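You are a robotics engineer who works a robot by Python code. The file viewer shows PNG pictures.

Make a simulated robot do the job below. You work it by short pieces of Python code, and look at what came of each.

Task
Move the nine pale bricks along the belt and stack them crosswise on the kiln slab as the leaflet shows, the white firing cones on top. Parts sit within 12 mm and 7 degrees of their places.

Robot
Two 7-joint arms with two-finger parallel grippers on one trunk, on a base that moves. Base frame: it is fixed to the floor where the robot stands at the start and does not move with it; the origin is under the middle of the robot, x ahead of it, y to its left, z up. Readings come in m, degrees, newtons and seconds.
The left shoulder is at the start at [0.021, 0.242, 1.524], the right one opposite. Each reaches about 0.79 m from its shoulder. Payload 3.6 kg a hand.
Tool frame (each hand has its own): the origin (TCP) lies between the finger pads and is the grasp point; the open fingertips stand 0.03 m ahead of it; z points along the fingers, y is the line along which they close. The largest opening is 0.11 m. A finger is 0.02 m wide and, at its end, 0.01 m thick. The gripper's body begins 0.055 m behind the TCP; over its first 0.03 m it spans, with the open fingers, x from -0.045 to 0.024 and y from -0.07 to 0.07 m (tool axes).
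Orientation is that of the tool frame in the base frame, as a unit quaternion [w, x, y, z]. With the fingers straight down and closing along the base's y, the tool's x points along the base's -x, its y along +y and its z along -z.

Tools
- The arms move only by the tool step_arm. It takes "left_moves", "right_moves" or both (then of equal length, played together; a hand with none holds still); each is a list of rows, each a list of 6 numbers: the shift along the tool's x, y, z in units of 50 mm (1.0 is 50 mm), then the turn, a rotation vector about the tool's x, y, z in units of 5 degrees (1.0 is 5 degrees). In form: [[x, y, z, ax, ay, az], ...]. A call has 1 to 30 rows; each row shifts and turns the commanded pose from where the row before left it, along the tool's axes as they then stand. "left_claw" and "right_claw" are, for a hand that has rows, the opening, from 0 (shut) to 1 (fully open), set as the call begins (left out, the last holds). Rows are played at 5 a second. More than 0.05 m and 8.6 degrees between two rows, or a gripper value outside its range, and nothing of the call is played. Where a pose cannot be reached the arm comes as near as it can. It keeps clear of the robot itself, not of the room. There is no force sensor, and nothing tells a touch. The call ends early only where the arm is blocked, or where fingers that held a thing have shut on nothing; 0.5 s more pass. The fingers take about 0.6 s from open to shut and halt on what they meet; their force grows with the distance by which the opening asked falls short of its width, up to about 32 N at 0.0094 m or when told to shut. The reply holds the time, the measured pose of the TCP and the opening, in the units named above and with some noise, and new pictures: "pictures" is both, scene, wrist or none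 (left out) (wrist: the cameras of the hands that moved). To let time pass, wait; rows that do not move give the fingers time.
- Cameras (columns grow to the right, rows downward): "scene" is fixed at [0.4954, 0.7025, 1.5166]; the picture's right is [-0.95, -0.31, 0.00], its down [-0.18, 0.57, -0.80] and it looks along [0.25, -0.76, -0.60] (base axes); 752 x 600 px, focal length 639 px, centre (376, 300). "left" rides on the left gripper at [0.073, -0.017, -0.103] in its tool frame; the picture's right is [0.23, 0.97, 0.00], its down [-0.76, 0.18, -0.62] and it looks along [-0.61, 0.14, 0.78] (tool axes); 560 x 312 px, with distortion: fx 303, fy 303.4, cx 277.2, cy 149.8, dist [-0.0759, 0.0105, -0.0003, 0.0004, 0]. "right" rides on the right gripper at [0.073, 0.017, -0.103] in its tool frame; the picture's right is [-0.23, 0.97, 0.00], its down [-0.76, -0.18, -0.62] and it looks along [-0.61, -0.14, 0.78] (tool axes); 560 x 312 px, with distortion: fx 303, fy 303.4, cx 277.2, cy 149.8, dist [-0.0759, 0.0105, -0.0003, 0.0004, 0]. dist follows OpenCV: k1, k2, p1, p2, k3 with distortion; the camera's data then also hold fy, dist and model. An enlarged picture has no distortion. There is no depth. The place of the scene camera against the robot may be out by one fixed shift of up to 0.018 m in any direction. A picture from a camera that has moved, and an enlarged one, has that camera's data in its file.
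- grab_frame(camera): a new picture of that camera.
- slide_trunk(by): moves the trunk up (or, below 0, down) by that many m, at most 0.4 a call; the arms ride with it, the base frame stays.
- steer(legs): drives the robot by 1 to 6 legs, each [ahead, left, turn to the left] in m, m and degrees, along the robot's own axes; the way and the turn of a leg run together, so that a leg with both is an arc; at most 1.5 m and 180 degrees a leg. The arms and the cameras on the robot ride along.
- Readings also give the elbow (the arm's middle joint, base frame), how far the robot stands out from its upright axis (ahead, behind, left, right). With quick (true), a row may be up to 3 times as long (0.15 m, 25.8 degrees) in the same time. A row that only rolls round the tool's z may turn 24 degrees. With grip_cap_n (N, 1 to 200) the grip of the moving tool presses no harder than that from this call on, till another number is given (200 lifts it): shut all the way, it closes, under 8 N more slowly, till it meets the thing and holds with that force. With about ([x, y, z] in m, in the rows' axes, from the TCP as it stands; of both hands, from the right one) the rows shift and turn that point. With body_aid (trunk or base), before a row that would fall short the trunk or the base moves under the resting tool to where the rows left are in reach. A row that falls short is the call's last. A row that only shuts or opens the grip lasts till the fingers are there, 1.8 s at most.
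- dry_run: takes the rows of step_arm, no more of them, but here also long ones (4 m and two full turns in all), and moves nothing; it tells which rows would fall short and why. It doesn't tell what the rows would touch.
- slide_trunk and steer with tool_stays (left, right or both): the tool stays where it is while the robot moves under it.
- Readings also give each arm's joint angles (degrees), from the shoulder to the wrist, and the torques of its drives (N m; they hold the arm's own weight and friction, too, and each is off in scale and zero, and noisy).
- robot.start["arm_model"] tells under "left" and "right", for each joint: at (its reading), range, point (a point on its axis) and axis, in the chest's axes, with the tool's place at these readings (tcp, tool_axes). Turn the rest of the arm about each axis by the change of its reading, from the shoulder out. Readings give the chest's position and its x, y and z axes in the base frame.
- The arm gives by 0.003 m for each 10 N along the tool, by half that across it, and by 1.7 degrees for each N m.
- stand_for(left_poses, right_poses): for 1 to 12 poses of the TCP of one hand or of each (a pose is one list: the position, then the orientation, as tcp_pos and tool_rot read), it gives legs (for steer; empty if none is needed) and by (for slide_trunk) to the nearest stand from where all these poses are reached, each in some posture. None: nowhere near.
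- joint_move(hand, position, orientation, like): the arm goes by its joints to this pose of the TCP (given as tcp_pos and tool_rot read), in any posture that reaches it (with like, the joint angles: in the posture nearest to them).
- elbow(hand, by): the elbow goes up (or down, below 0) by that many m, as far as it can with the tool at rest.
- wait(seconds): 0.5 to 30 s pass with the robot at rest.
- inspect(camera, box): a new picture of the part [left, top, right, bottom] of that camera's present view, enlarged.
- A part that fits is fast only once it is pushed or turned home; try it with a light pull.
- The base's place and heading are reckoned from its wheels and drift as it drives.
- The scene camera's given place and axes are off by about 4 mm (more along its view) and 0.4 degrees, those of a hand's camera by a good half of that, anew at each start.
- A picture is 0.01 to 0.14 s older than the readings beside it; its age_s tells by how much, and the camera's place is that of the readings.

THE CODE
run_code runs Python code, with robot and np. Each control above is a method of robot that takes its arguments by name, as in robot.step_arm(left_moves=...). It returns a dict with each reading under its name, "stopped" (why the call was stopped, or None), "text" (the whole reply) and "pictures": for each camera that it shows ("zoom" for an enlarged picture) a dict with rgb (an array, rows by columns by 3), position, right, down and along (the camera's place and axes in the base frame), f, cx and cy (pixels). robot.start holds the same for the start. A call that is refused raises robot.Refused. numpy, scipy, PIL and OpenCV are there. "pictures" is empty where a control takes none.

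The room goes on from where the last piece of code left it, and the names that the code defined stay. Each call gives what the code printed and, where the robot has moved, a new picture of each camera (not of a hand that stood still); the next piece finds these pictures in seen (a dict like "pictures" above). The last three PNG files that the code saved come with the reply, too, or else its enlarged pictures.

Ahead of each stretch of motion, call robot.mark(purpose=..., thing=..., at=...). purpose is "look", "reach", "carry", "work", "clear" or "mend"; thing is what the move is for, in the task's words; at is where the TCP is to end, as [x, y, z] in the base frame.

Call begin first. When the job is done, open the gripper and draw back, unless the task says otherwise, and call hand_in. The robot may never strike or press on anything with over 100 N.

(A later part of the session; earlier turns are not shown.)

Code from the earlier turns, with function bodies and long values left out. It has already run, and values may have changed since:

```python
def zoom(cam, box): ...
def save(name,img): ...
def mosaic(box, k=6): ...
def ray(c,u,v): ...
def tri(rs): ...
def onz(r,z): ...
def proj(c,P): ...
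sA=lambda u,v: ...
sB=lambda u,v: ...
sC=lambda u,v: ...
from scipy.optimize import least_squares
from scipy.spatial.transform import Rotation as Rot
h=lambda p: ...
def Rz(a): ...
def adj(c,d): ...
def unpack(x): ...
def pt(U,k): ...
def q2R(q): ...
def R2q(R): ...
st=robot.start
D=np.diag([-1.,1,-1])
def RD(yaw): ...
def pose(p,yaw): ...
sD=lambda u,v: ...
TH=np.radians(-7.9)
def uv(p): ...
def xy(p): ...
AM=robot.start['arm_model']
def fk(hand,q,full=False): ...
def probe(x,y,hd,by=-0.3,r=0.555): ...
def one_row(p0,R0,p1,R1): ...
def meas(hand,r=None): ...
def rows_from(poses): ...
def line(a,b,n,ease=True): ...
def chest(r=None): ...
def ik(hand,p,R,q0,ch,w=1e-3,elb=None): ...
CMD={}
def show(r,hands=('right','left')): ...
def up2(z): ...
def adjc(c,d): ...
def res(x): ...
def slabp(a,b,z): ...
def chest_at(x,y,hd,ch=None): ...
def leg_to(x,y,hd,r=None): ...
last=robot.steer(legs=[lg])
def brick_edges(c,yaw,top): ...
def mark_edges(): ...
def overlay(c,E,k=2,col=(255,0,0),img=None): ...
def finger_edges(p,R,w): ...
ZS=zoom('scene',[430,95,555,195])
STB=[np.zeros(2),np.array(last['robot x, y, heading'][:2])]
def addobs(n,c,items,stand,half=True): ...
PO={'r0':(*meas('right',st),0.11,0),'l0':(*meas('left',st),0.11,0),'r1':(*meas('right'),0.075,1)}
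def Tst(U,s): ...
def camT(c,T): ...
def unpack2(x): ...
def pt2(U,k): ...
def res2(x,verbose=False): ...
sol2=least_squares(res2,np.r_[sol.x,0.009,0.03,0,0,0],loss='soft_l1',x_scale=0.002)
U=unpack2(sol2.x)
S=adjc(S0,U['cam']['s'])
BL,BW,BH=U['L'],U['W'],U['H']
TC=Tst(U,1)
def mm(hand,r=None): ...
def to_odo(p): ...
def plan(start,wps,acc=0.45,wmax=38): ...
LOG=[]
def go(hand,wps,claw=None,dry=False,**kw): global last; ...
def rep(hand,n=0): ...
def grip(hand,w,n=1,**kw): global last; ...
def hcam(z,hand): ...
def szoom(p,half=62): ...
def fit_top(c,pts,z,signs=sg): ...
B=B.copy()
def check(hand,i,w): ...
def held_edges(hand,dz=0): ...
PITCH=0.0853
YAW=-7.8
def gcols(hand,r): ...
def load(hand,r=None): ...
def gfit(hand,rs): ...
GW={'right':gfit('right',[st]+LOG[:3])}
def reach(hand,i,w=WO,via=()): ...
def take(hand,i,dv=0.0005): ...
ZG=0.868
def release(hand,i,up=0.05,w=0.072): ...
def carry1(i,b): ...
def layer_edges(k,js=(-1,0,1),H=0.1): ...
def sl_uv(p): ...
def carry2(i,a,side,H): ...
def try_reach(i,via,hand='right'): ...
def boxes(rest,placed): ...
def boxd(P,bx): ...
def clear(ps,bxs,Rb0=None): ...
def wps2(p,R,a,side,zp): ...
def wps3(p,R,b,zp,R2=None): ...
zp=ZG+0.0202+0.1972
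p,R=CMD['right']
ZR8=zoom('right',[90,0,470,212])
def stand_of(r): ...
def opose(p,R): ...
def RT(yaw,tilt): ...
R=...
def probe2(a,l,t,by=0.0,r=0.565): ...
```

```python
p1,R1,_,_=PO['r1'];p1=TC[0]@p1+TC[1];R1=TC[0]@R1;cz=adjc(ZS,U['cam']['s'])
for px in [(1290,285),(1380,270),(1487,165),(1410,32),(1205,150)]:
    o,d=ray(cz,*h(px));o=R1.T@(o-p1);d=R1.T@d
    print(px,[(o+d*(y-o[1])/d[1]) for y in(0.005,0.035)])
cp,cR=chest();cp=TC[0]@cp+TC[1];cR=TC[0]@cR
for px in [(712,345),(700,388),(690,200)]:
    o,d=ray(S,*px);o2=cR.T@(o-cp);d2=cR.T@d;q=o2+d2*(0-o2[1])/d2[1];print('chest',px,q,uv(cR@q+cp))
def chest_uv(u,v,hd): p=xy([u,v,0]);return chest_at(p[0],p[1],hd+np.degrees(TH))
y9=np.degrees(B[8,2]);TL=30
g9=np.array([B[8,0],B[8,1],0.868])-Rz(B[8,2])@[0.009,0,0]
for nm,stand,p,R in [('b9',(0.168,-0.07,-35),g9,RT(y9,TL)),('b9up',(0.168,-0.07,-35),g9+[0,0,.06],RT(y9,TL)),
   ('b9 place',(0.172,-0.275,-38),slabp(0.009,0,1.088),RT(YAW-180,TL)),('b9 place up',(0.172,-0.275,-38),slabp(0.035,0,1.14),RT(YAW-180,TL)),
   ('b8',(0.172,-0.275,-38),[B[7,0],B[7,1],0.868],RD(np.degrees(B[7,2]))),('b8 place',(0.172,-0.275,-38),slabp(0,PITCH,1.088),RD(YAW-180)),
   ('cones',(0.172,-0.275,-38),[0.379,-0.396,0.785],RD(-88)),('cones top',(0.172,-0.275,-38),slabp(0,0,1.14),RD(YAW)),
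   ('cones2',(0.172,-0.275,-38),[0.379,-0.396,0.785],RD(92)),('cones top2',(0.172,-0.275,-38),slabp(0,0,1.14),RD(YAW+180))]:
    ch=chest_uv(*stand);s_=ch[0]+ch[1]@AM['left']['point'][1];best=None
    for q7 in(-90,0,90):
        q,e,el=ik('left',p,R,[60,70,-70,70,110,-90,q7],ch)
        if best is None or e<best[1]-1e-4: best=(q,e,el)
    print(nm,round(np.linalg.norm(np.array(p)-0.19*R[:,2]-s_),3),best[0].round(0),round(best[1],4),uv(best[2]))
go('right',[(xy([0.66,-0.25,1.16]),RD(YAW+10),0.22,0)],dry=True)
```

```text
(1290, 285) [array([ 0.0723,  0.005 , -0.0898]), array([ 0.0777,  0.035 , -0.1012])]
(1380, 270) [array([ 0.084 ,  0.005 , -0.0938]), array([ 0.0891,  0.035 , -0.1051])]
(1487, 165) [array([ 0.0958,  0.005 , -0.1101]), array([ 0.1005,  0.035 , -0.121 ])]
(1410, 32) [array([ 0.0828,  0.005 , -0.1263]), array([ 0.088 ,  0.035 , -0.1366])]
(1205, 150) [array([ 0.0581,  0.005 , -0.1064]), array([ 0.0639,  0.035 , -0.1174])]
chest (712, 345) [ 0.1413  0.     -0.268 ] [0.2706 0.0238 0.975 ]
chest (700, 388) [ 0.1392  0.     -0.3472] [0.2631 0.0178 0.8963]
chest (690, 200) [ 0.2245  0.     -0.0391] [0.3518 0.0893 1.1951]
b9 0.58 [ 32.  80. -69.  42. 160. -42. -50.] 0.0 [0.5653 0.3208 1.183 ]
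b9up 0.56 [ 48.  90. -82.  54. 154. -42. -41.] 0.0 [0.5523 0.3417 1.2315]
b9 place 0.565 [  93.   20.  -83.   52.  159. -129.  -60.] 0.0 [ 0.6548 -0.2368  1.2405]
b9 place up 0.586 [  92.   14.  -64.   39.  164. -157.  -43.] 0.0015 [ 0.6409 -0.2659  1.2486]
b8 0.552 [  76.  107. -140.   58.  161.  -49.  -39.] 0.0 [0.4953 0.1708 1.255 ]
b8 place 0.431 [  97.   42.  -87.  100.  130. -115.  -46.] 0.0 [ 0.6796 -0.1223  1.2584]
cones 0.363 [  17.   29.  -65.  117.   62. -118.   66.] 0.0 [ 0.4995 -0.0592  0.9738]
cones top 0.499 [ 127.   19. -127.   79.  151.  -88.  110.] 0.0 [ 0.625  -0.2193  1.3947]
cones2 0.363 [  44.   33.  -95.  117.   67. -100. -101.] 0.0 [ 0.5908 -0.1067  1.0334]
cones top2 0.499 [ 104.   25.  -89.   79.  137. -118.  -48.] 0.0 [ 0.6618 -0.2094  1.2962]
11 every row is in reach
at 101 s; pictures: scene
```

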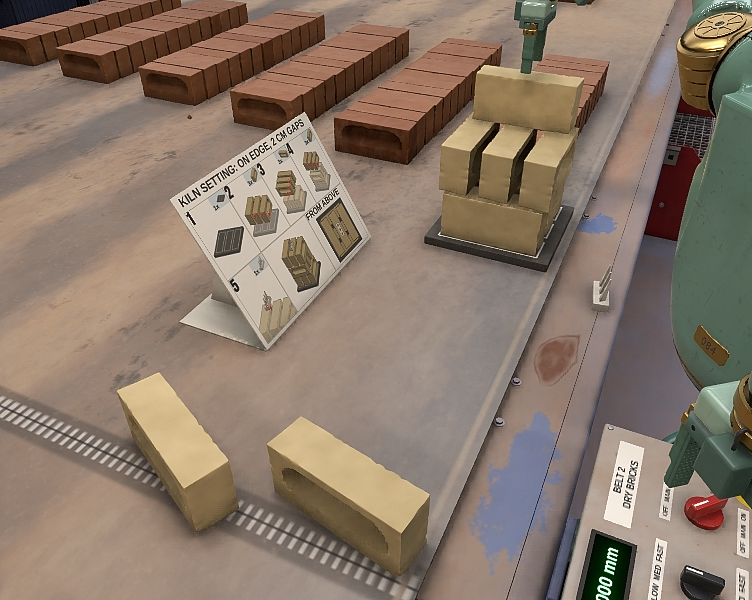

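```python
def margin(hand,p,R,ch):
    pc=ch[1].T@(np.array(p)-ch[0]);Rc=ch[1].T@R;rg=np.array(AM[hand]['range']);best=(-99,None,None)
    def f(q):
        P,RT_=fk(hand,q);m=np.minimum(q-rg[:,0],rg[:,1]-q)
        return np.r_[(P-pc)*1000,Rot.from_matrix(RT_@Rc.T).as_rotvec()*300,0.3*np.exp(-m/10)]
    for q7 in(-70,60):
        s=least_squares(f,[70,60,-70,70,120,-90,q7],max_nfev=60)
        if np.abs(s.fun[:6]).max()<0.5:
            m=np.minimum(s.x-rg[:,0],rg[:,1]-s.x).min()
            if m>best[0]: best=(round(m),s.x.round(0),uv(ch[1]@fk(hand,s.x,True)[2][3]+ch[0]).round(2))
    return best
def chest_uvz(u,v,hd,dz=0):
    p=xy([u,v,0]);return chest_at(p[0],p[1],hd+np.degrees(TH),(np.array([0.035-0.25*dz,0.004,1.2536+dz]),Rot.from_euler('y',5.4-35*dz,degrees=True).as_matrix()))
for dz in(0,-0.05,-0.1):
  for tl in(15,20,25,30):
    ch=chest_uvz(0.17,-0.065,-35,dz);s_=ch[0]+ch[1]@AM['left']['point'][1];R=RT(y9,tl);g=np.array([B[8,0],B[8,1],0.868])-Rz(B[8,2])@[0.0003*tl,0,0]
    print('pick',dz,tl,round(np.linalg.norm(g-0.19*R[:,2]-s_),3),margin('left',g,R,ch))
for dz in(0,-0.05):
 for stand in[(0.172,-0.275,-38),(0.172,-0.28,-50),(0.172,-0.31,-42),(0.172,-0.4,-45)]:
  ch=chest_uvz(*stand,dz);print(dz,stand,'b8',margin('left',[B[7,0],B[7,1],0.868],RD(np.degrees(B[7,2])),ch))
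  for tl in(20,25,30):
    print('   place',tl,margin('left',slabp(0.008,0,1.12),RT(YAW-180,tl),ch))
```

```text
pick 0 15 0.595 (27, array([ 36.,  69., -41.,  29., 119., -69., -24.]), array([0.59, 0.29, 1.15]))
pick 0 20 0.588 (35, array([ 24.,  72., -33.,  37., 121., -62., -26.]), array([0.57, 0.31, 1.15]))
pick 0 25 0.581 (40, array([ 11.,  72., -20.,  42., 121., -56., -29.]), array([0.56, 0.32, 1.15]))
pick 0 30 0.576 (43, array([  0.,  67.,   3.,  45., 112., -57., -30.]), array([0.54, 0.33, 1.13]))
pick -0.05 15 0.575 (44, array([ 18.,  78., -24.,  46., 119., -71., -15.]), array([0.57, 0.32, 1.13]))
pick -0.05 20 0.567 (34, array([  9.,  84., -26.,  51., 130., -59., -21.]), array([0.57, 0.34, 1.15]))
pick -0.05 25 0.56 (22, array([ -7.,  87., -21.,  54., 142., -47., -31.]), array([0.56, 0.34, 1.17]))
pick -0.05 30 0.555 (9, array([  90.,   91., -125.,   57.,  155.,  -39.,  -43.]), array([0.56, 0.34, 1.18]))
pick -0.1 15 0.559 (32, array([ 82.,  91., -97.,  55., 132., -68., -14.]), array([0.57, 0.33, 1.14]))
pick -0.1 20 0.551 (32, array([  90.,   94., -106.,   59.,  132.,  -61.,  -18.]), array([0.56, 0.35, 1.14]))
pick -0.1 25 0.544 (31, array([  94.,   97., -110.,   62.,  133.,  -54.,  -22.]), array([0.55, 0.35, 1.14]))
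pick -0.1 30 0.538 (29, array([  98.,  100., -114.,   65.,  135.,  -49.,  -27.]), array([0.53, 0.36, 1.14]))
0 (0.172, -0.275, -38) b8 (50, array([ -8.,  97., -90.,  58.,   9.,  47.,  88.]), array([0.56, 0.13, 1.26]))
   place 20 (14, array([  90.,   21.,  -69.,   62.,  150., -138.,  -46.]), array([ 0.66, -0.23,  1.24]))
   place 25 (9, array([  89.,   20.,  -68.,   57.,  155., -142.,  -45.]), array([ 0.65, -0.24,  1.23]))
   place 30 (4, array([  89.,   18.,  -66.,   52.,  160., -146.,  -44.]), array([ 0.65, -0.24,  1.23]))
0 (0.172, -0.28, -50) b8 (13, array([ 111.,  134., -128.,   44.,  123.,  -75.,  -29.]), array([0.46, 0.13, 1.18]))
   place 20 (12, array([  92.,   46.,  -76.,   83.,  152., -128.,  -44.]), array([ 0.7 , -0.22,  1.24]))
   place 25 (8, array([  90.,   45.,  -73.,   79.,  156., -130.,  -44.]), array([ 0.7 , -0.22,  1.24]))
   place 30 (3, array([  88.,   44.,  -71.,   75.,  161., -133.,  -44.]), array([ 0.7 , -0.22,  1.23]))
0 (0.172, -0.31, -42) b8 (21, array([ 127.,  126., -123.,   38.,  108.,  -85.,  -27.]), array([0.46, 0.12, 1.15]))
   place 20 (12, array([  92.,   37.,  -75.,   78.,  152., -130.,  -46.]), array([ 0.69, -0.22,  1.24]))
   place 25 (7, array([  90.,   36.,  -74.,   74.,  157., -133.,  -46.]), array([ 0.68, -0.22,  1.24]))
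   place 30 (2, array([  89.,   35.,  -72.,   70.,  162., -137.,  -45.]), array([ 0.68, -0.23,  1.23]))
0 (0.172, -0.4, -45) b8 (-99, None, None)
   place 20 (10, array([ 104.,   59.,  -93.,   98.,  154., -118.,  -55.]), array([ 0.69, -0.21,  1.28]))
   place 25 (5, array([ 101.,   59.,  -90.,   95.,  159., -121.,  -55.]), array([ 0.69, -0.22,  1.27]))
   place 30 (0, array([  98.,   58.,  -88.,   91.,  164., -124.,  -55.]), array([ 0.69, -0.22,  1.26]))
-0.05 (0.172, -0.275, -38) b8 (43, array([-10., 104., -93.,  65.,  17.,  51.,  80.]), array([0.58, 0.11, 1.25]))
   place 20 (5, array([ 100.,   23.,  -74.,   65.,  159., -139.,  -41.]), array([ 0.67, -0.23,  1.22]))
   place 25 (-1, array([  99.,   22.,  -74.,   60.,  165., -143.,  -41.]), array([ 0.67, -0.23,  1.22]))
   place 30 (-6, array([  98.,   21.,  -73.,   56.,  170., -146.,  -40.]), array([ 0.67, -0.24,  1.22]))
-0.05 (0.172, -0.28, -50) b8 (14, array([  97.,  133., -128.,   50.,  137.,  -73.,  -31.]), array([0.46, 0.13, 1.18]))
   place 20 (4, array([ 105.,   47.,  -84.,   84.,  160., -128.,  -42.]), array([ 0.71, -0.22,  1.24]))
   place 25 (-1, array([ 103.,   47.,  -82.,   81.,  165., -130.,  -42.]), array([ 0.71, -0.22,  1.23]))
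   place 30 (-6, array([ 101.,   46.,  -80.,   78.,  170., -133.,  -41.]), array([ 0.71, -0.22,  1.22]))
-0.05 (0.172, -0.31, -42) b8 (21, array([ 108.,  126., -122.,   46.,  125.,  -82.,  -26.]), array([0.45, 0.13, 1.16]))
   place 20 (3, array([ 104.,   38.,  -82.,   80.,  161., -130.,  -44.]), array([ 0.69, -0.22,  1.23]))
   place 25 (-2, array([ 102.,   38.,  -81.,   76.,  166., -133.,  -43.]), array([ 0.69, -0.22,  1.23]))
   place 30 (-7, array([ 100.,   37.,  -80.,   73.,  171., -136.,  -43.]), array([ 0.69, -0.23,  1.22]))
-0.05 (0.172, -0.4, -45) b8 (-99, None, None)
   place 20 (1, array([ 121.,   59., -104.,   99.,  163., -119.,  -54.]), array([ 0.69, -0.21,  1.27]))
   place 25 (-4, array([ 117.,   59., -101.,   96.,  168., -122.,  -53.]), array([ 0.7 , -0.22,  1.26]))
   place 30 (-9, array([ 114.,   59.,  -98.,   93.,  173., -125.,  -53.]), array([ 0.7 , -0.22,  1.25]))
at 101 s; pictures: none, as the robot has not moved
```

```python
TL=20
g9=np.array([B[8,0],B[8,1],0.867])-Rz(B[8,2])@[0.0055,0,0]
CMD['left']=mm('left')
bx,by_,bh=last['robot x, y, heading'];bm=TC[0]@[bx,by_,0]+TC[1];hm=bh+np.degrees(U['T'][0,2])
lt=bm+Rz(np.radians(hm))@[0.38,0.44,1.06]
lp=line(CMD['left'],(lt,RT(hm+10,TL)),12);rp=line(CMD['right'],(xy([0.66,-0.25,1.165]),RD(YAW+10)),12)
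lw,rw=rows_from(lp),rows_from(rp)
t=robot.dry_run(left_moves=lw,right_moves=rw)['text'];print(t);assert 'every' in t
robot.mark(purpose='reach',thing='eighth pale brick (the farthest)',at=to_odo(g9))
last=robot.step_arm(left_moves=lw,right_moves=rw,left_claw=0.09/0.11);LOG.append(last);show(last)
CMD['left']=lp[-1];CMD['right']=rp[-1]
assert last['right_elbow'][2]>1.16 and last['left_elbow'][2]>1.05
tp=to_odo(xy([0.169,-0.066,0]));lg=leg_to(tp[0],tp[1],-35+np.degrees(TH)-np.degrees(U['T'][0,2]));print(lg)
PRE=last
last=robot.steer(legs=[lg]);show(last);print(last['stands out'])
```

```text
every row is in reach
t 104.0 stopped None base [0.1442, -0.088, 30.0] chest [0.1727, -0.0726, 1.2549] [0.8617, 0.4985, -0.0943]
right [ 0.6142 -0.3463  1.1656] ypr [1.15 0.23 0.12] w 0.0816 q [42.0, 116.8, -30.7, 124.9, 144.7, -102.7, 79.8] tq [2.93, 10.92, 5.6, -1.72, -0.01, 0.09, 0.04] el [0.4042, -0.5481, 1.3693]
left [0.2515 0.4818 1.0617] ypr [ 40.17 -19.82  -0.13] w 0.0901 q [80.3, 95.2, -78.3, 126.5, 100.2, -85.3, 69.0] tq [5.69, 2.32, 6.19, -0.64, -0.17, -0.01, 0.08] el [-0.087, 0.4196, 1.2594]
  >> left joints allow a turn about the tool's z of: [240.0, -100.0]
  >> right joints allow a turn about the tool's z of: [130.0, -280.0]
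[0.015056896391943323, 0.002009726326822923, -73.85818614963974]
t 107.5 stopped None base [0.159, -0.0865, -40.2] chest [0.1847, -0.1107, 1.2531] [0.7595, -0.6437, -0.0944]
right [ 0.0734 -0.618   1.1657] ypr [-69.22   0.22   0.12] w 0.0816 q [42.2, 116.9, -30.9, 125.0, 144.7, -102.6, 79.6] tq [2.18, 9.56, 5.77, -2.06, 0.0, -0.08, 0.11] el [-0.1867, -0.4851, 1.3741]
left [0.7321 0.0019 1.0613] ypr [-30.1  -19.73  -0.18] w 0.0901 q [80.3, 95.2, -78.3, 126.6, 100.2, -85.4, 69.0] tq [5.8, 3.17, 6.29, -0.78, -0.12, 0.18, 0.02] el [0.5601, 0.2978, 1.2573]
[0.408, 0.324, 0.62, 0.599]
at 108 s; pictures: scene, right, left
```

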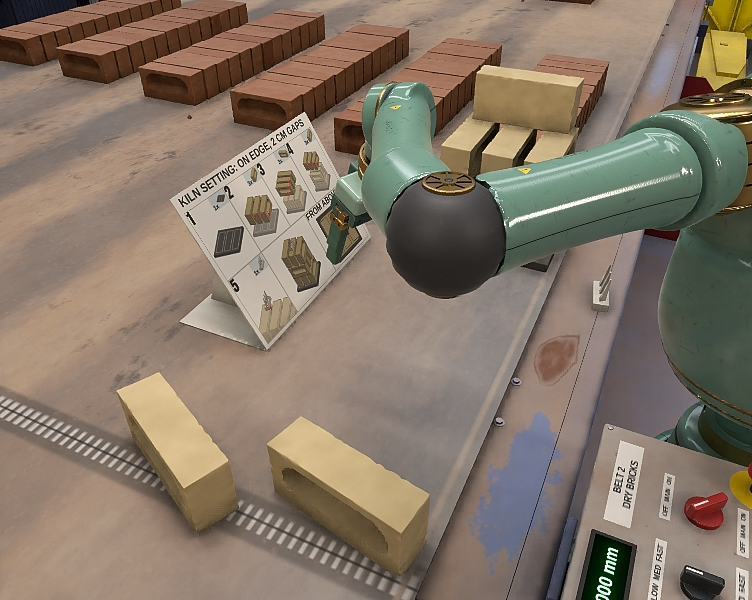

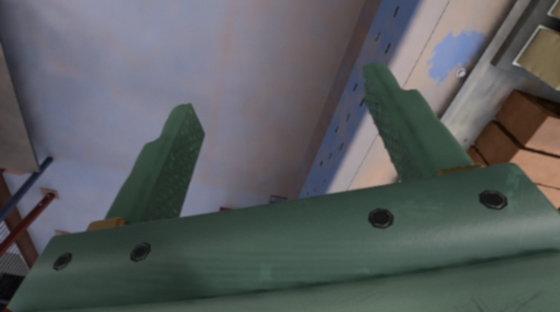

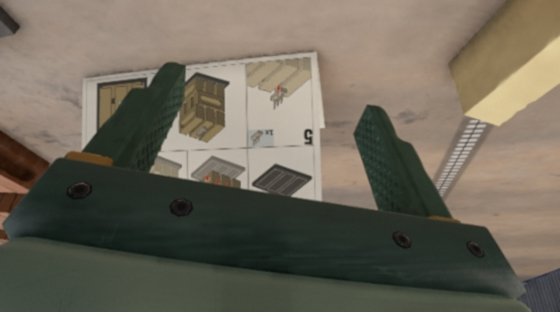

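```python
ZR9=zoom('right',[380,0,560,110]);ZL5=zoom('left',[340,0,560,140])
E9=brick_edges(B[8],B[8,2],U['zt'])+brick_edges(B[8],B[8,2],U['zt']-BH)
save('a.png',overlay(hcam(ZR9,'right'),mark_edges()));save('b.png',overlay(hcam(ZL5,'left'),E9))
u_,v_=proj(S,mm('left')[0])[0];ZS2=zoom('scene',[int(u_)-62,int(v_)-50,int(u_)+63,int(v_)+50])
save('c.png',overlay(adjc(ZS2,U['cam']['s']),finger_edges(*mm('left'),0.09)))
```

```text
at 108 s; pictures: a.png, b.png, c.png
```

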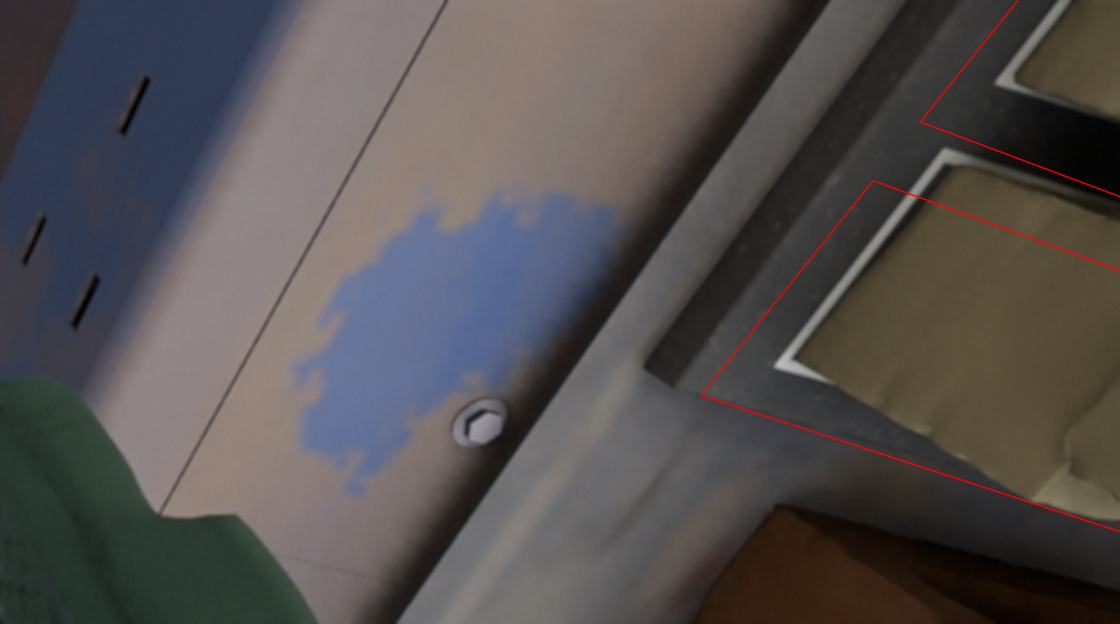

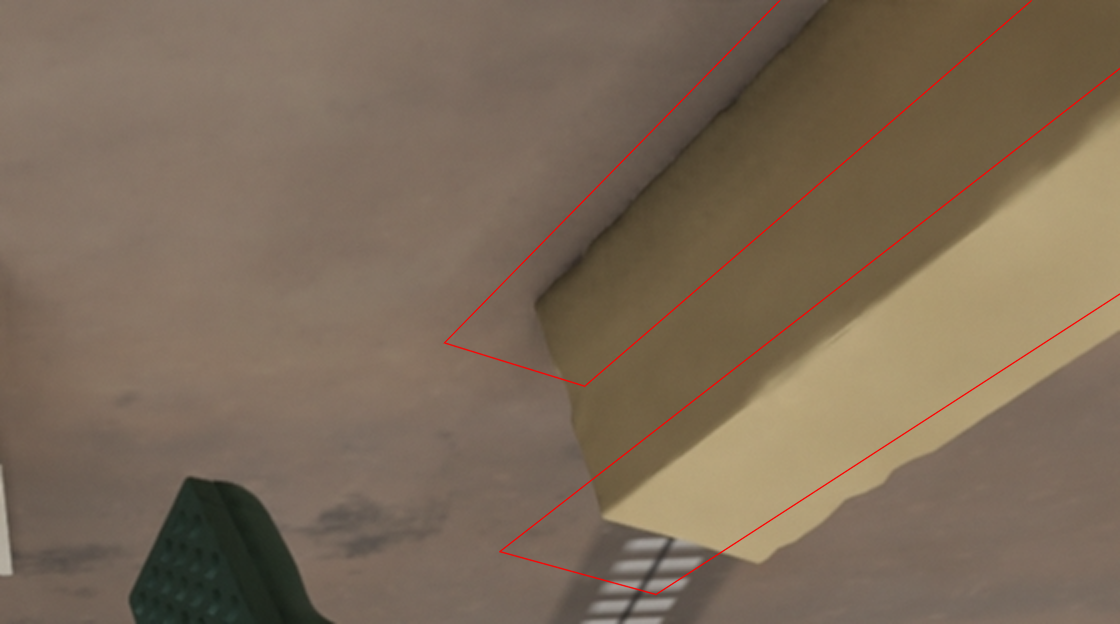

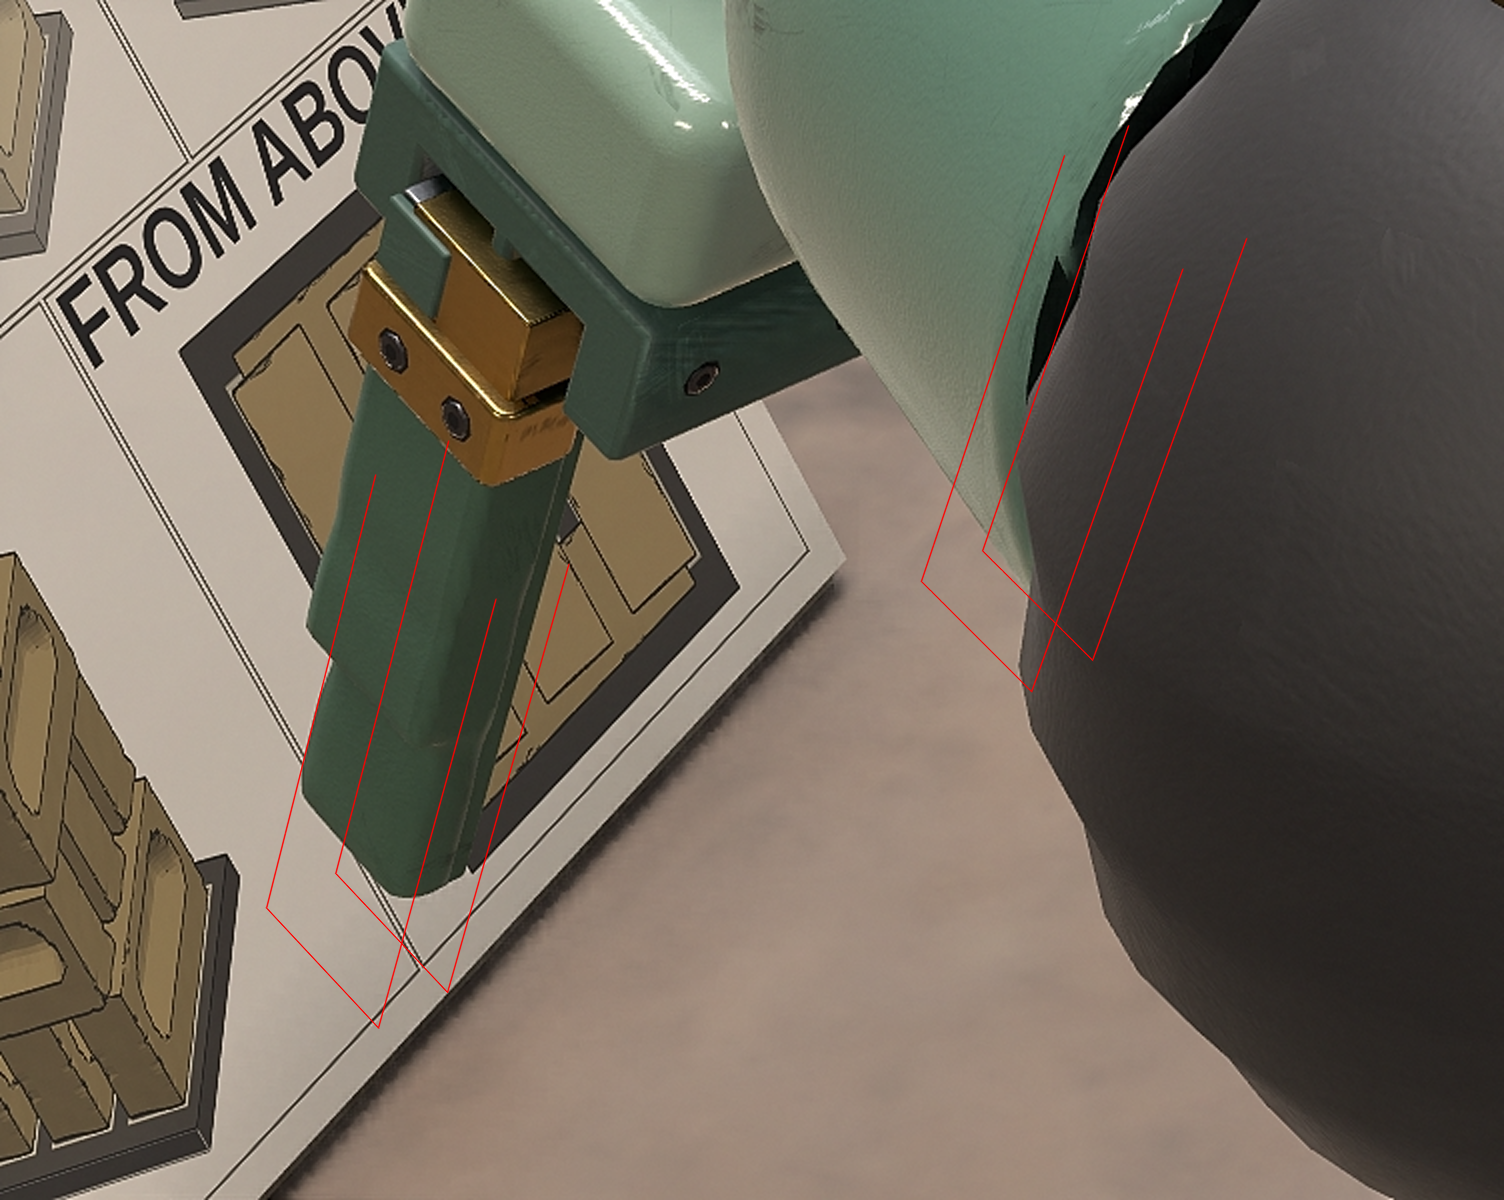

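```python
STB.append(np.array(last['robot x, y, heading'][:2]))
addobs('r',ZR9,[(('m',-1,-1,-1),(773,368)),(('m',-1,-1,1),(944,147)),(('m',0,-1,-1),(994,85)),(('p',2),(484,427))],2)
addobs('l',ZL5,[(('b',9,1,-1,0),(600,518)),(('b',9,1,1,0),(759,564)),(('b',9,1,-1,1),(534,303))],2)
PO['l2']=(*meas('left'),0.09,2)
addobs('s',ZS2,[(('f','l2',0,1,0.008),(350,846)),(('f','l2',1,1,0),(466,875))],0)
sol3=least_squares(res2,np.r_[sol2.x,0,0,-0.02],loss='soft_l1',x_scale=0.002);U3=unpack2(sol3.x)
for k in('cam','zt','slab','T'): print(k,U3[k])
print(U3['B'][7:],U['B'][7:])
def fitT(stand,x_init):
    base=np.r_[sol2.x,np.ravel(TS[1:stand-1])]
    s=least_squares(lambda t:res2(np.r_[base,t]),x_init,loss='soft_l1',x_scale=0.002);return s.x
TS=[U['T'][0]];TS.append(fitT(2,[0,0,-0.02]));print(TS)
U['T']=np.array(TS);TC=Tst(U,2)
CMD['left']=mm('left');CMD['right']=mm('right')
def base_uv():
    x,y,hd=last['robot x, y, heading'];return uv(TC[0]@[x,y,0]+TC[1])[:2],hd+np.degrees(np.arctan2(TC[0][1,0],TC[0][0,0])-TH)
def shoulder(hand): return TC[0]@(chest()[0]+chest()[1]@AM[hand]['point'][1])+TC[1]
R9=RT(y9,TL);print(base_uv(),np.linalg.norm(g9-0.19*R9[:,2]-shoulder('left')))
h9=g9-0.048*R9[:,2]
go('left',[(g9-0.1*R9[:,2],R9,0.22,0.04),(h9,R9,0.1,0.001),(g9,R9,0.1,0)],dry=True)
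```

```text
cam {'s': array([ 0.0028,  0.0053,  0.001 , -0.0004,  0.002 ,  0.0053]), 'r': array([ 0.0011, -0.0026,  0.0044,  0.0024, -0.003 ,  0.0023]), 'l': array([ 0.0011,  0.0019,  0.0006,  0.0038, -0.0066, -0.0004])}
zt 0.8642039145798687
slab [ 0.6038 -0.5852  0.7864 -0.1375]
T [[ 0.0001 -0.001   0.0165]
 [ 0.0025 -0.0013 -0.0161]]
[[ 0.6845  0.2282 -0.3404]
 [ 0.9345  0.2295 -0.583 ]] [[ 0.6838  0.2282 -0.3393]
 [ 0.9337  0.2299 -0.5796]]
[array([-0.    , -0.001 ,  0.0167]), array([ 0.0023, -0.0016, -0.0154])]
(array([ 0.1719, -0.0651]), np.float64(-33.18119114102681)) 0.5930786920327276
15 every row is in reach
at 108 s; pictures: scene
```

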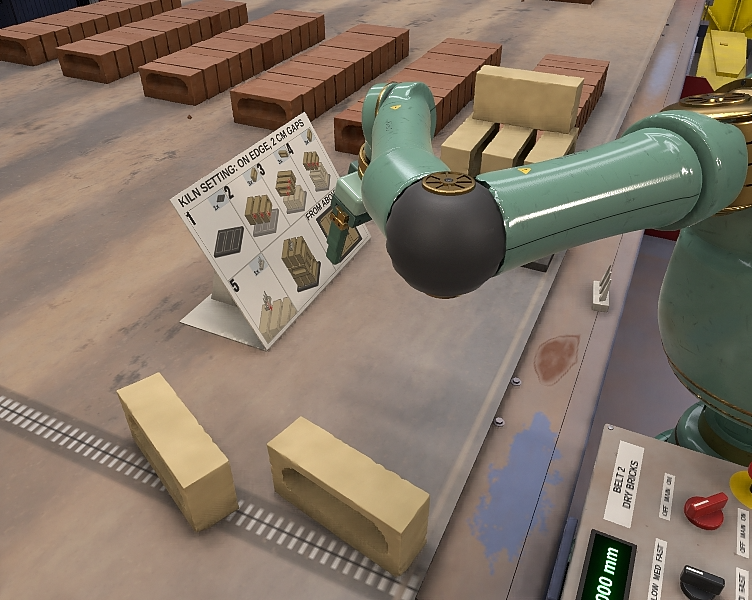

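```python
robot.mark(purpose='reach',thing='eighth pale brick (the farthest)',at=to_odo(g9))
go('left',[(g9-0.1*R9[:,2],R9,0.22,0.04),(h9,R9,0.1,0)])
GW['left']=gfit('left',[st,LOG[0],PRE,last])
FE=finger_edges(*mm('left'),0.09)
save('a.png',overlay(szoom([B[8,0],B[8,1],0.86],95),E9+FE,k=1.5))
ZL6=zoom('left',[90,0,470,212]);save('b.png',overlay(hcam(ZL6,'left'),E9[:4]+FE))
```

```text
t 111.3 n 13 at [0.9131 0.2425 0.9119] err mm [-2.4  0.6 -0.2] deg [-0.04 -0.13  0.25] w 0.0901 
   q [69.9, 83.8, -101.8, 49.1, 143.4, -52.2, -28.3] tq [6.45, 7.72, 4.32, -3.44, 0.15, 0.09, 0.08] el [0.5946, 0.2622, 1.2217] cz 1.2542 [0.159, -0.0865, -40.1]
[23.2735 16.4444  4.0195 -0.0201 -0.289  -0.2807 -0.6789] 0.2834168501092229
at 111 s; pictures: scene, left, a.png, b.png
```

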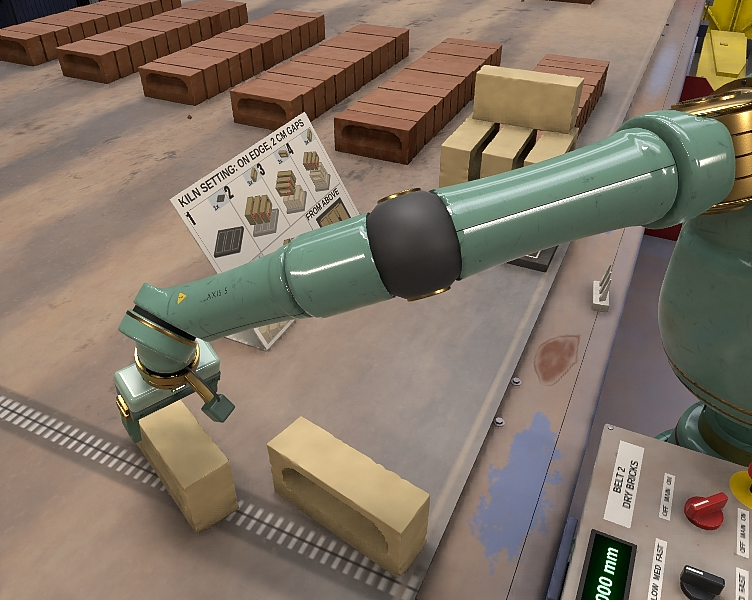

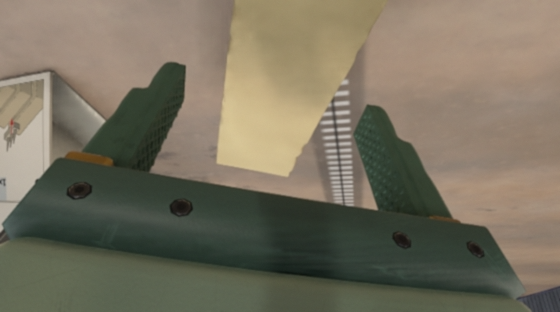

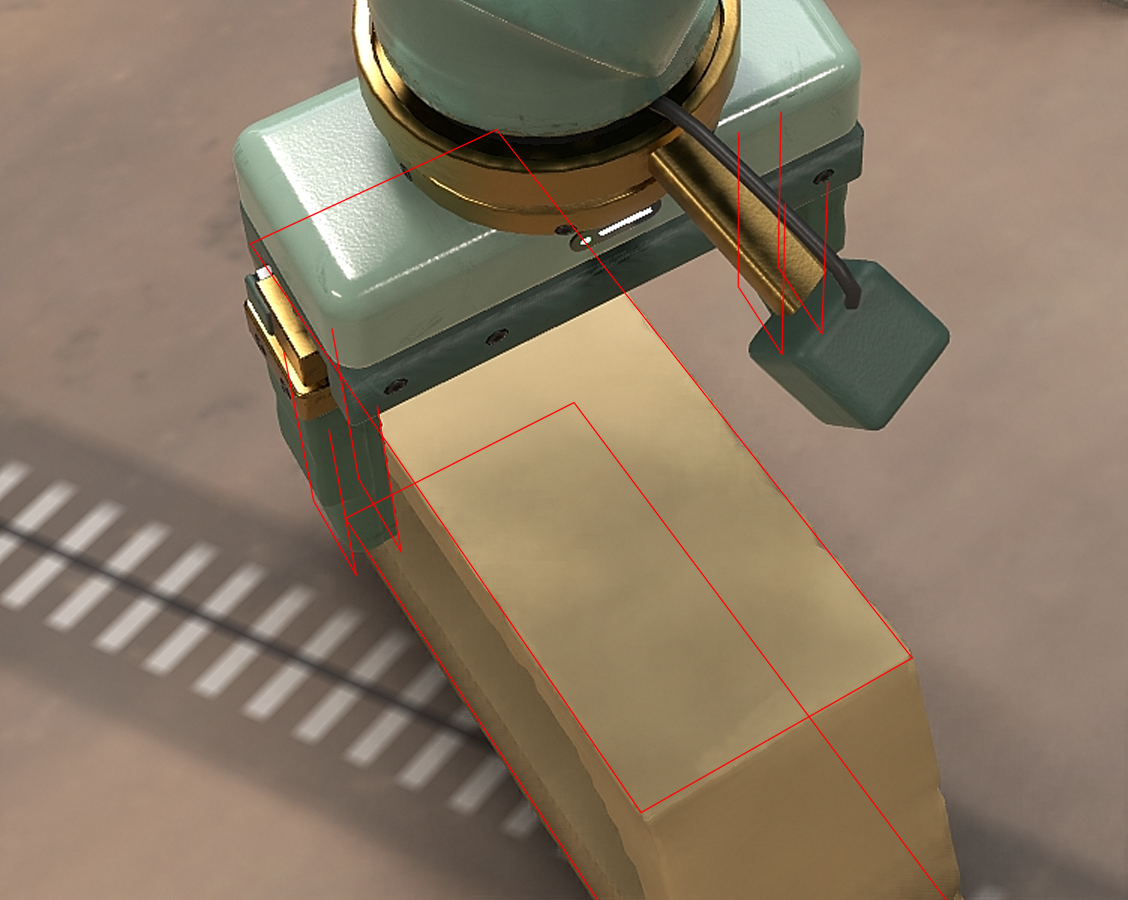

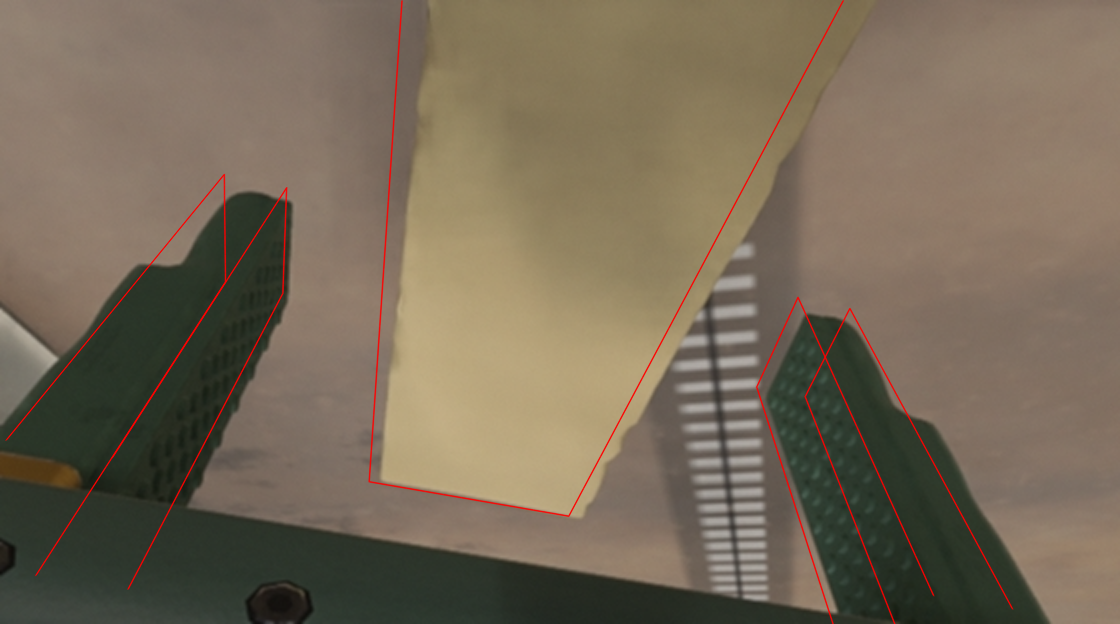

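```python
def tool_cam(z,hand,pose_):
    s=1 if hand=='left' else -1
    c0=robot.start['pictures'][hand];R0=meas(hand,st)[1];c=dict(z);p,R=pose_
    c['position']=p+R@np.array([0.073,-0.017*s,-0.103])
    for k in('right','down','along'): c[k]=R@R0.T@c0[k]
    return adjc(c,U['cam'][hand[0]])
def fit_edges(c,b0,items,z=None):
    z=U['zt'] if z is None else z
    P=[(sx,sy,onz(ray(c,*h(px)),z)) for sx,sy,px in items]
    def f(x):
        r=[]
        for sx,sy,q in P:
            l=Rz(-x[2])@(q-[x[0],x[1],0])
            if sx: r.append((l[0]-sx*BL/2)*0.5)
            if sy: r.append(l[1]-sy*BW/2)
        return np.r_[np.array(r)*1000,(x[:2]-b0[:2])*200]
    s=least_squares(f,b0);d=Rz(-b0[2])@np.r_[s.x[:2]-b0[:2],0]
    print('shift mm',d[:2]*1000,'deg',np.degrees(s.x[2]-b0[2]),'res',s.fun.round(1));return s.x
c=tool_cam(ZL6,'left',CMD['left']);p,R=CMD['left']
print(proj(c,[p+R@[x,y,0.029] for x in(0.0094,-0.0094) for y in(-.045,.045)])*2,'seen (292,203) (806,314) (288,300) (766,400)')
b9=fit_edges(c,B[8],[(1,-1,(381,481)),(1,1,(582,518)),(0,-1,(428,5)),(0,-1,(407,220)),(0,1,(873,5)),(0,1,(750,232))])
```

```text
[[292.9391 194.357 ]
 [811.5055 306.0991]
 [288.5922 295.2242]
 [770.9723 391.5404]] seen (292,203) (806,314) (288,300) (766,400)
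shift mm [-1.029   2.9459] deg -0.40886816833211187 res [-0.3  0.1  0.2 -0.2 -0.2 -0.  -0.3  0.7  0.2  0.6]
at 111 s; pictures: none, as the robot has not moved
```

```python
B[8]=np.r_[B[8,:2]+(Rz(B[8,2])@[-0.001,0.0025,0])[:2],B[8,2]-np.radians(0.4)]
y9=np.degrees(B[8,2]);R9=RT(y9,TL);g9=np.array([B[8,0],B[8,1],0.867])-Rz(B[8,2])@[0.0055,0,0]
RF=RT(YAW-180+4,TL)
w9=[(g9+xy([-0.005,-0.005,0.135]),R9,0.15,0.04),(xy([0.80,0.15,1.09]),RT(YAW-95,TL),0.22,0.08),(xy([0.69,-0.09,1.12]),RF,0.22,0)]
ps=plan((g9,R9),w9);print(len(ps))
d=clear(ps,boxes([7],[(1,0)]),Rb0=Rz(B[8,2]))
rw=rows_from([CMD['left']]+ps[::2]+[ps[-1]]);print(robot.dry_run(left_moves=rw)['text'])
```

```text
28
b8 [ 52  52  50  49  48  46  51  57  61  68  77  86  96 106 115 124 133 144 158 176 196 218 244 271 300 330 348 354]
L2+0 [723 722 721 720 718 712 693 664 628 594 562 531 503 477 453 432 409 384 362 342 325 311 298 287 278 272 267 265]
every row is in reach
at 111 s; pictures: scene
```

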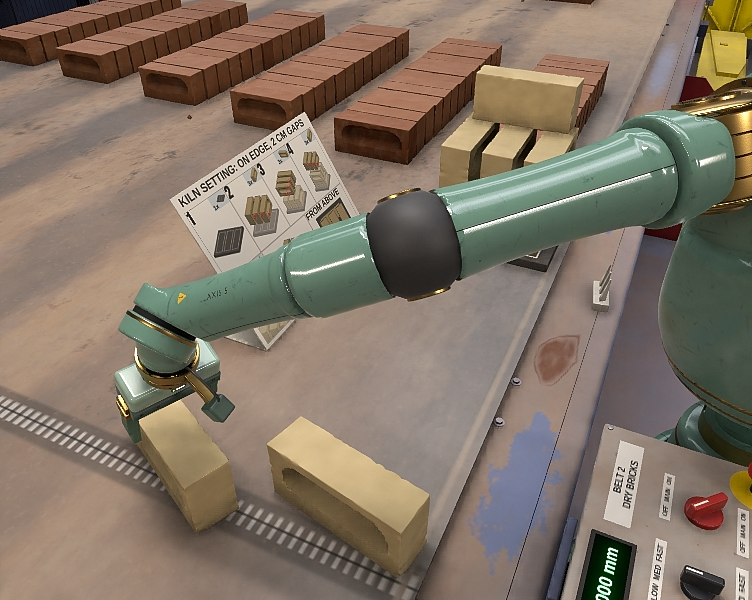

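```python
go('left',[(g9,R9,0.07,0)]);l=load('left');print(l);assert l>-7
grip('left',0);assert 0.06<last['left_width']<0.067
G9=mm('left');ZL7=zoom('left',[90,0,470,212])
robot.mark(purpose='carry',thing='eighth pale brick (the farthest)',at=to_odo(slabp(0.0055,0,1.087)))
go('left',[(g9+[0,0,0.04],R9,0.08,0)]);print(load('left'))
ZL8=zoom('left',[90,0,470,212])
save('b.png',np.vstack([up2(ZL7),up2(ZL8)]))
save('a.png',overlay(szoom([B[8,0],B[8,1],0.88],100),brick_edges(B[8],B[8,2],U['zt']+0.04)+brick_edges(B[8],B[8,2],U['zt']+0.04-BH),k=1.5))
```

```text
t 112.5 n 5 at [0.9278 0.2362 0.8683] err mm [-1.9  0.6  1.3] deg [-0.08 -0.14  0.17] w 0.0901 
   q [59.1, 71.5, -98.4, 29.6, 157.9, -54.7, -39.7] tq [7.78, 10.55, 2.01, -4.3, 0.21, 0.27, 0.09] el [0.6128, 0.2128, 1.1778] cz 1.2542 [0.159, -0.0865, -40.1]
1.2
t 113.5 n 0 at [0.9281 0.2364 0.8681] err mm [-1.6  0.8  1.1] deg [ 0.05 -0.04  0.32] w 0.0637 
   q [59.1, 71.3, -98.4, 29.1, 157.9, -54.8, -39.6] tq [8.39, 10.43, 3.4, -5.29, 0.77, -0.43, 0.14] el [0.6144, 0.2133, 1.1772] cz 1.2542 [0.1589, -0.0865, -40.1]
t 115.5 n 4 at [0.9295 0.2357 0.9093] err mm [-0.2  0.2  2.3] deg [0.25 0.11 0.08] w 0.0636 
   q [62.7, 79.8, -90.6, 42.7, 141.5, -56.5, -27.9] tq [12.69, 15.22, 8.64, -6.23, 1.14, 1.42, 0.02] el [0.6052, 0.2438, 1.2057] cz 1.2536 [0.1589, -0.0865, -40.1]
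20.7
at 115 s; pictures: scene, left, b.png, a.png
```

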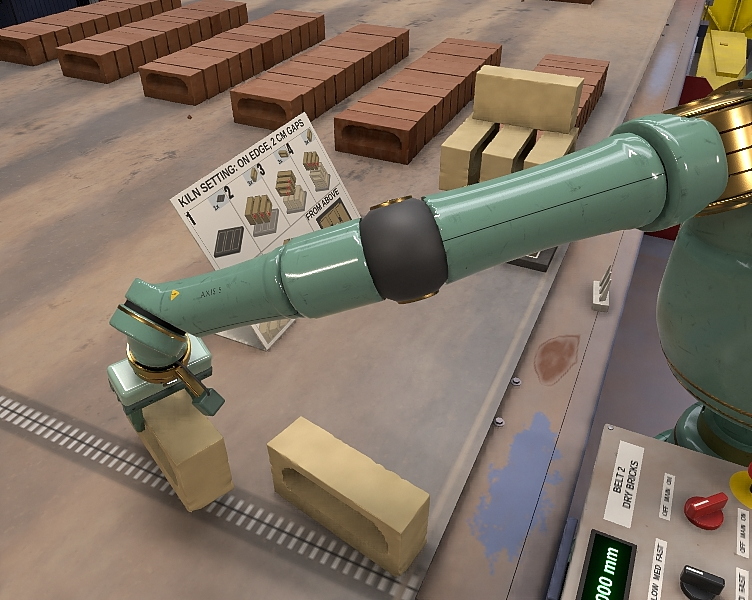

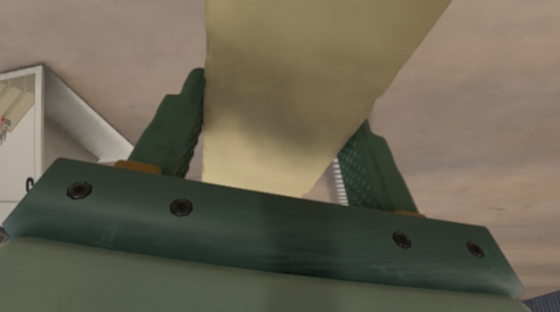

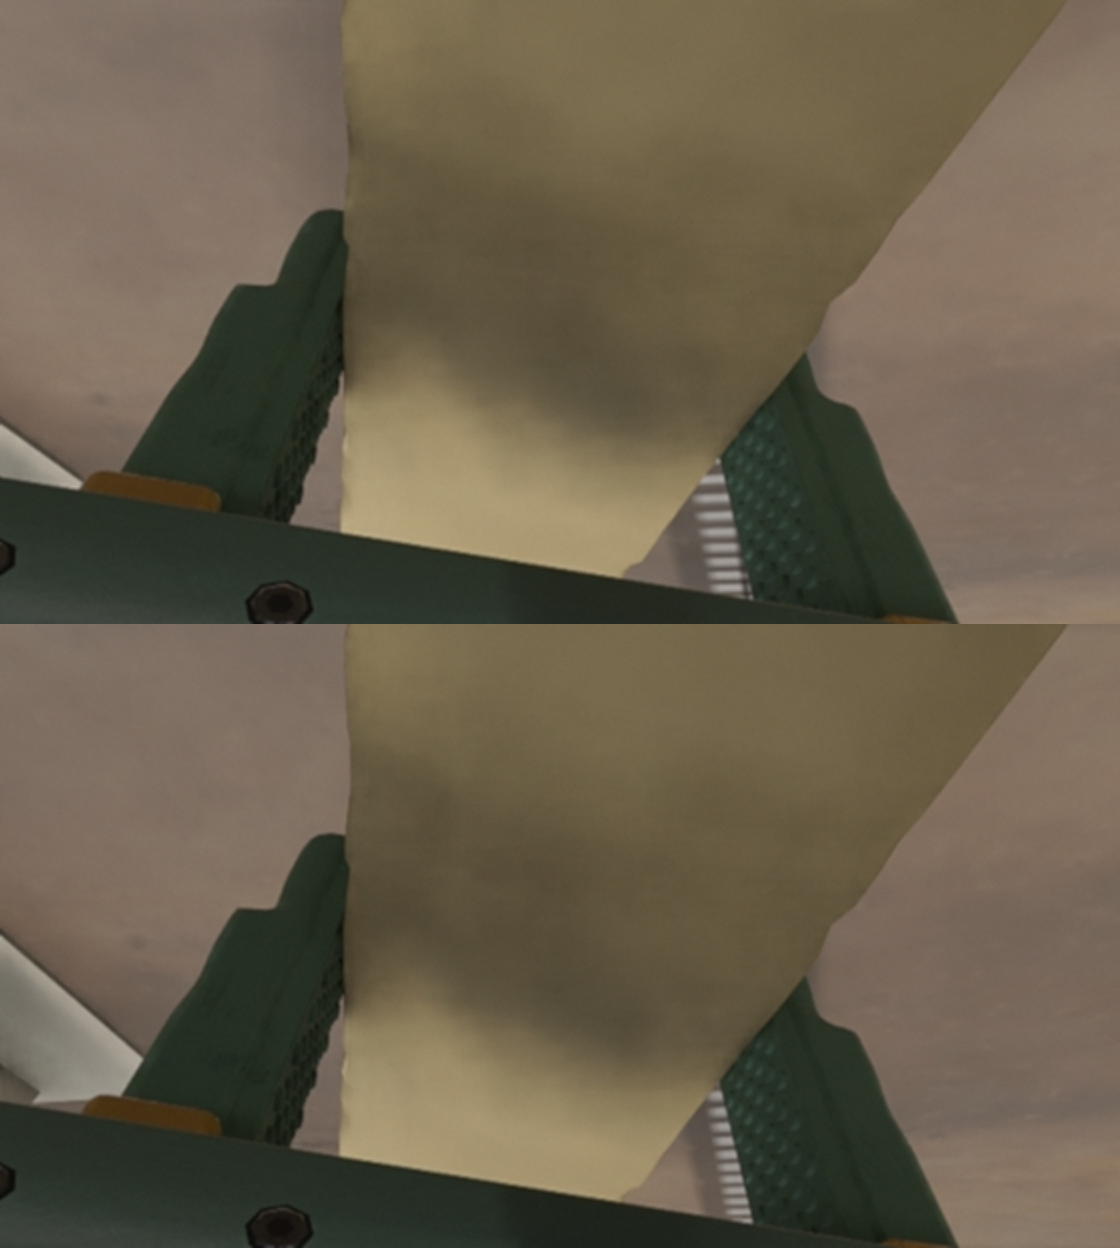

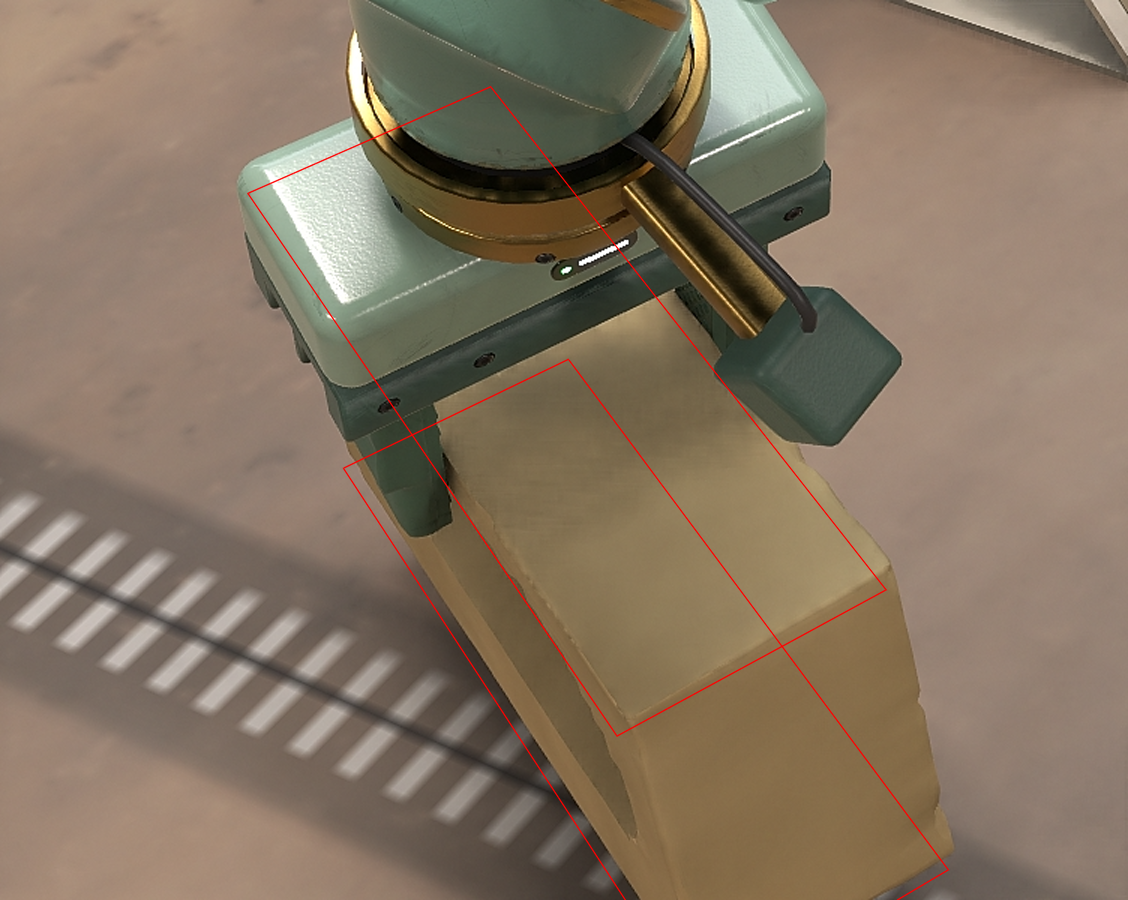

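```python
go('left',w9);print(load('left'))
ZL9=zoom('left',[90,0,470,212])
assert last['left_width']>0.06
tp=to_odo(xy([0.170,-0.277,0]));lg=leg_to(tp[0],tp[1],-38.5+np.degrees(TH)-np.degrees(U['T'][1,2]));print(lg)
last=robot.steer(legs=[lg]);show(last);print(base_uv(),sl_uv(mm('left')[0]))
ZL10=zoom('left',[90,0,470,212]);save('b.png',np.vstack([up2(ZL9),up2(ZL10)]))
```

```text
t 122.0 n 26 at [ 0.6715 -0.1833  1.1167] err mm [ 0.4  0.6 -3.3] deg [-0.05 -0.19  0.02] w 0.0636 
   q [90.9, 52.5, -75.0, 95.0, 156.4, -132.0, -47.9] tq [22.04, -0.25, 12.26, -0.75, 1.82, 1.04, 0.15] el [0.6657, 0.1012, 1.2409] cz 1.2517 [0.1589, -0.0865, -40.1]
20.4
[0.1225480983644049, -0.1729909707135044, -5.418808858973193]
t 124.1 stopped None base [0.1283, -0.2947, -46.0] chest [0.157, -0.3202, 1.2522] [0.6925, -0.7149, -0.0966]
right [-0.0019 -0.8135  1.1656] ypr [-74.79   0.16   0.02] w 0.0816 q [42.2, 117.2, -30.6, 124.9, 145.1, -102.8, 79.6] tq [2.71, 9.97, 5.49, -2.13, -0.09, 0.02, 0.13] el [-0.2494, -0.6606, 1.3674]
left [ 0.6349 -0.4298  1.1175] ypr [171.4  -19.88  -0.12] w 0.0636 q [90.9, 52.5, -75.0, 95.0, 156.4, -132.0, -47.8] tq [22.1, 0.12, 12.21, -0.86, 1.9, 0.98, 0.1] el [0.6581, -0.1593, 1.2424]
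(array([ 0.1668, -0.2755]), np.float64(-38.981191141026805)) [0.0076 0.1487 1.1175]
at 124 s; pictures: scene, right, left, b.png
```

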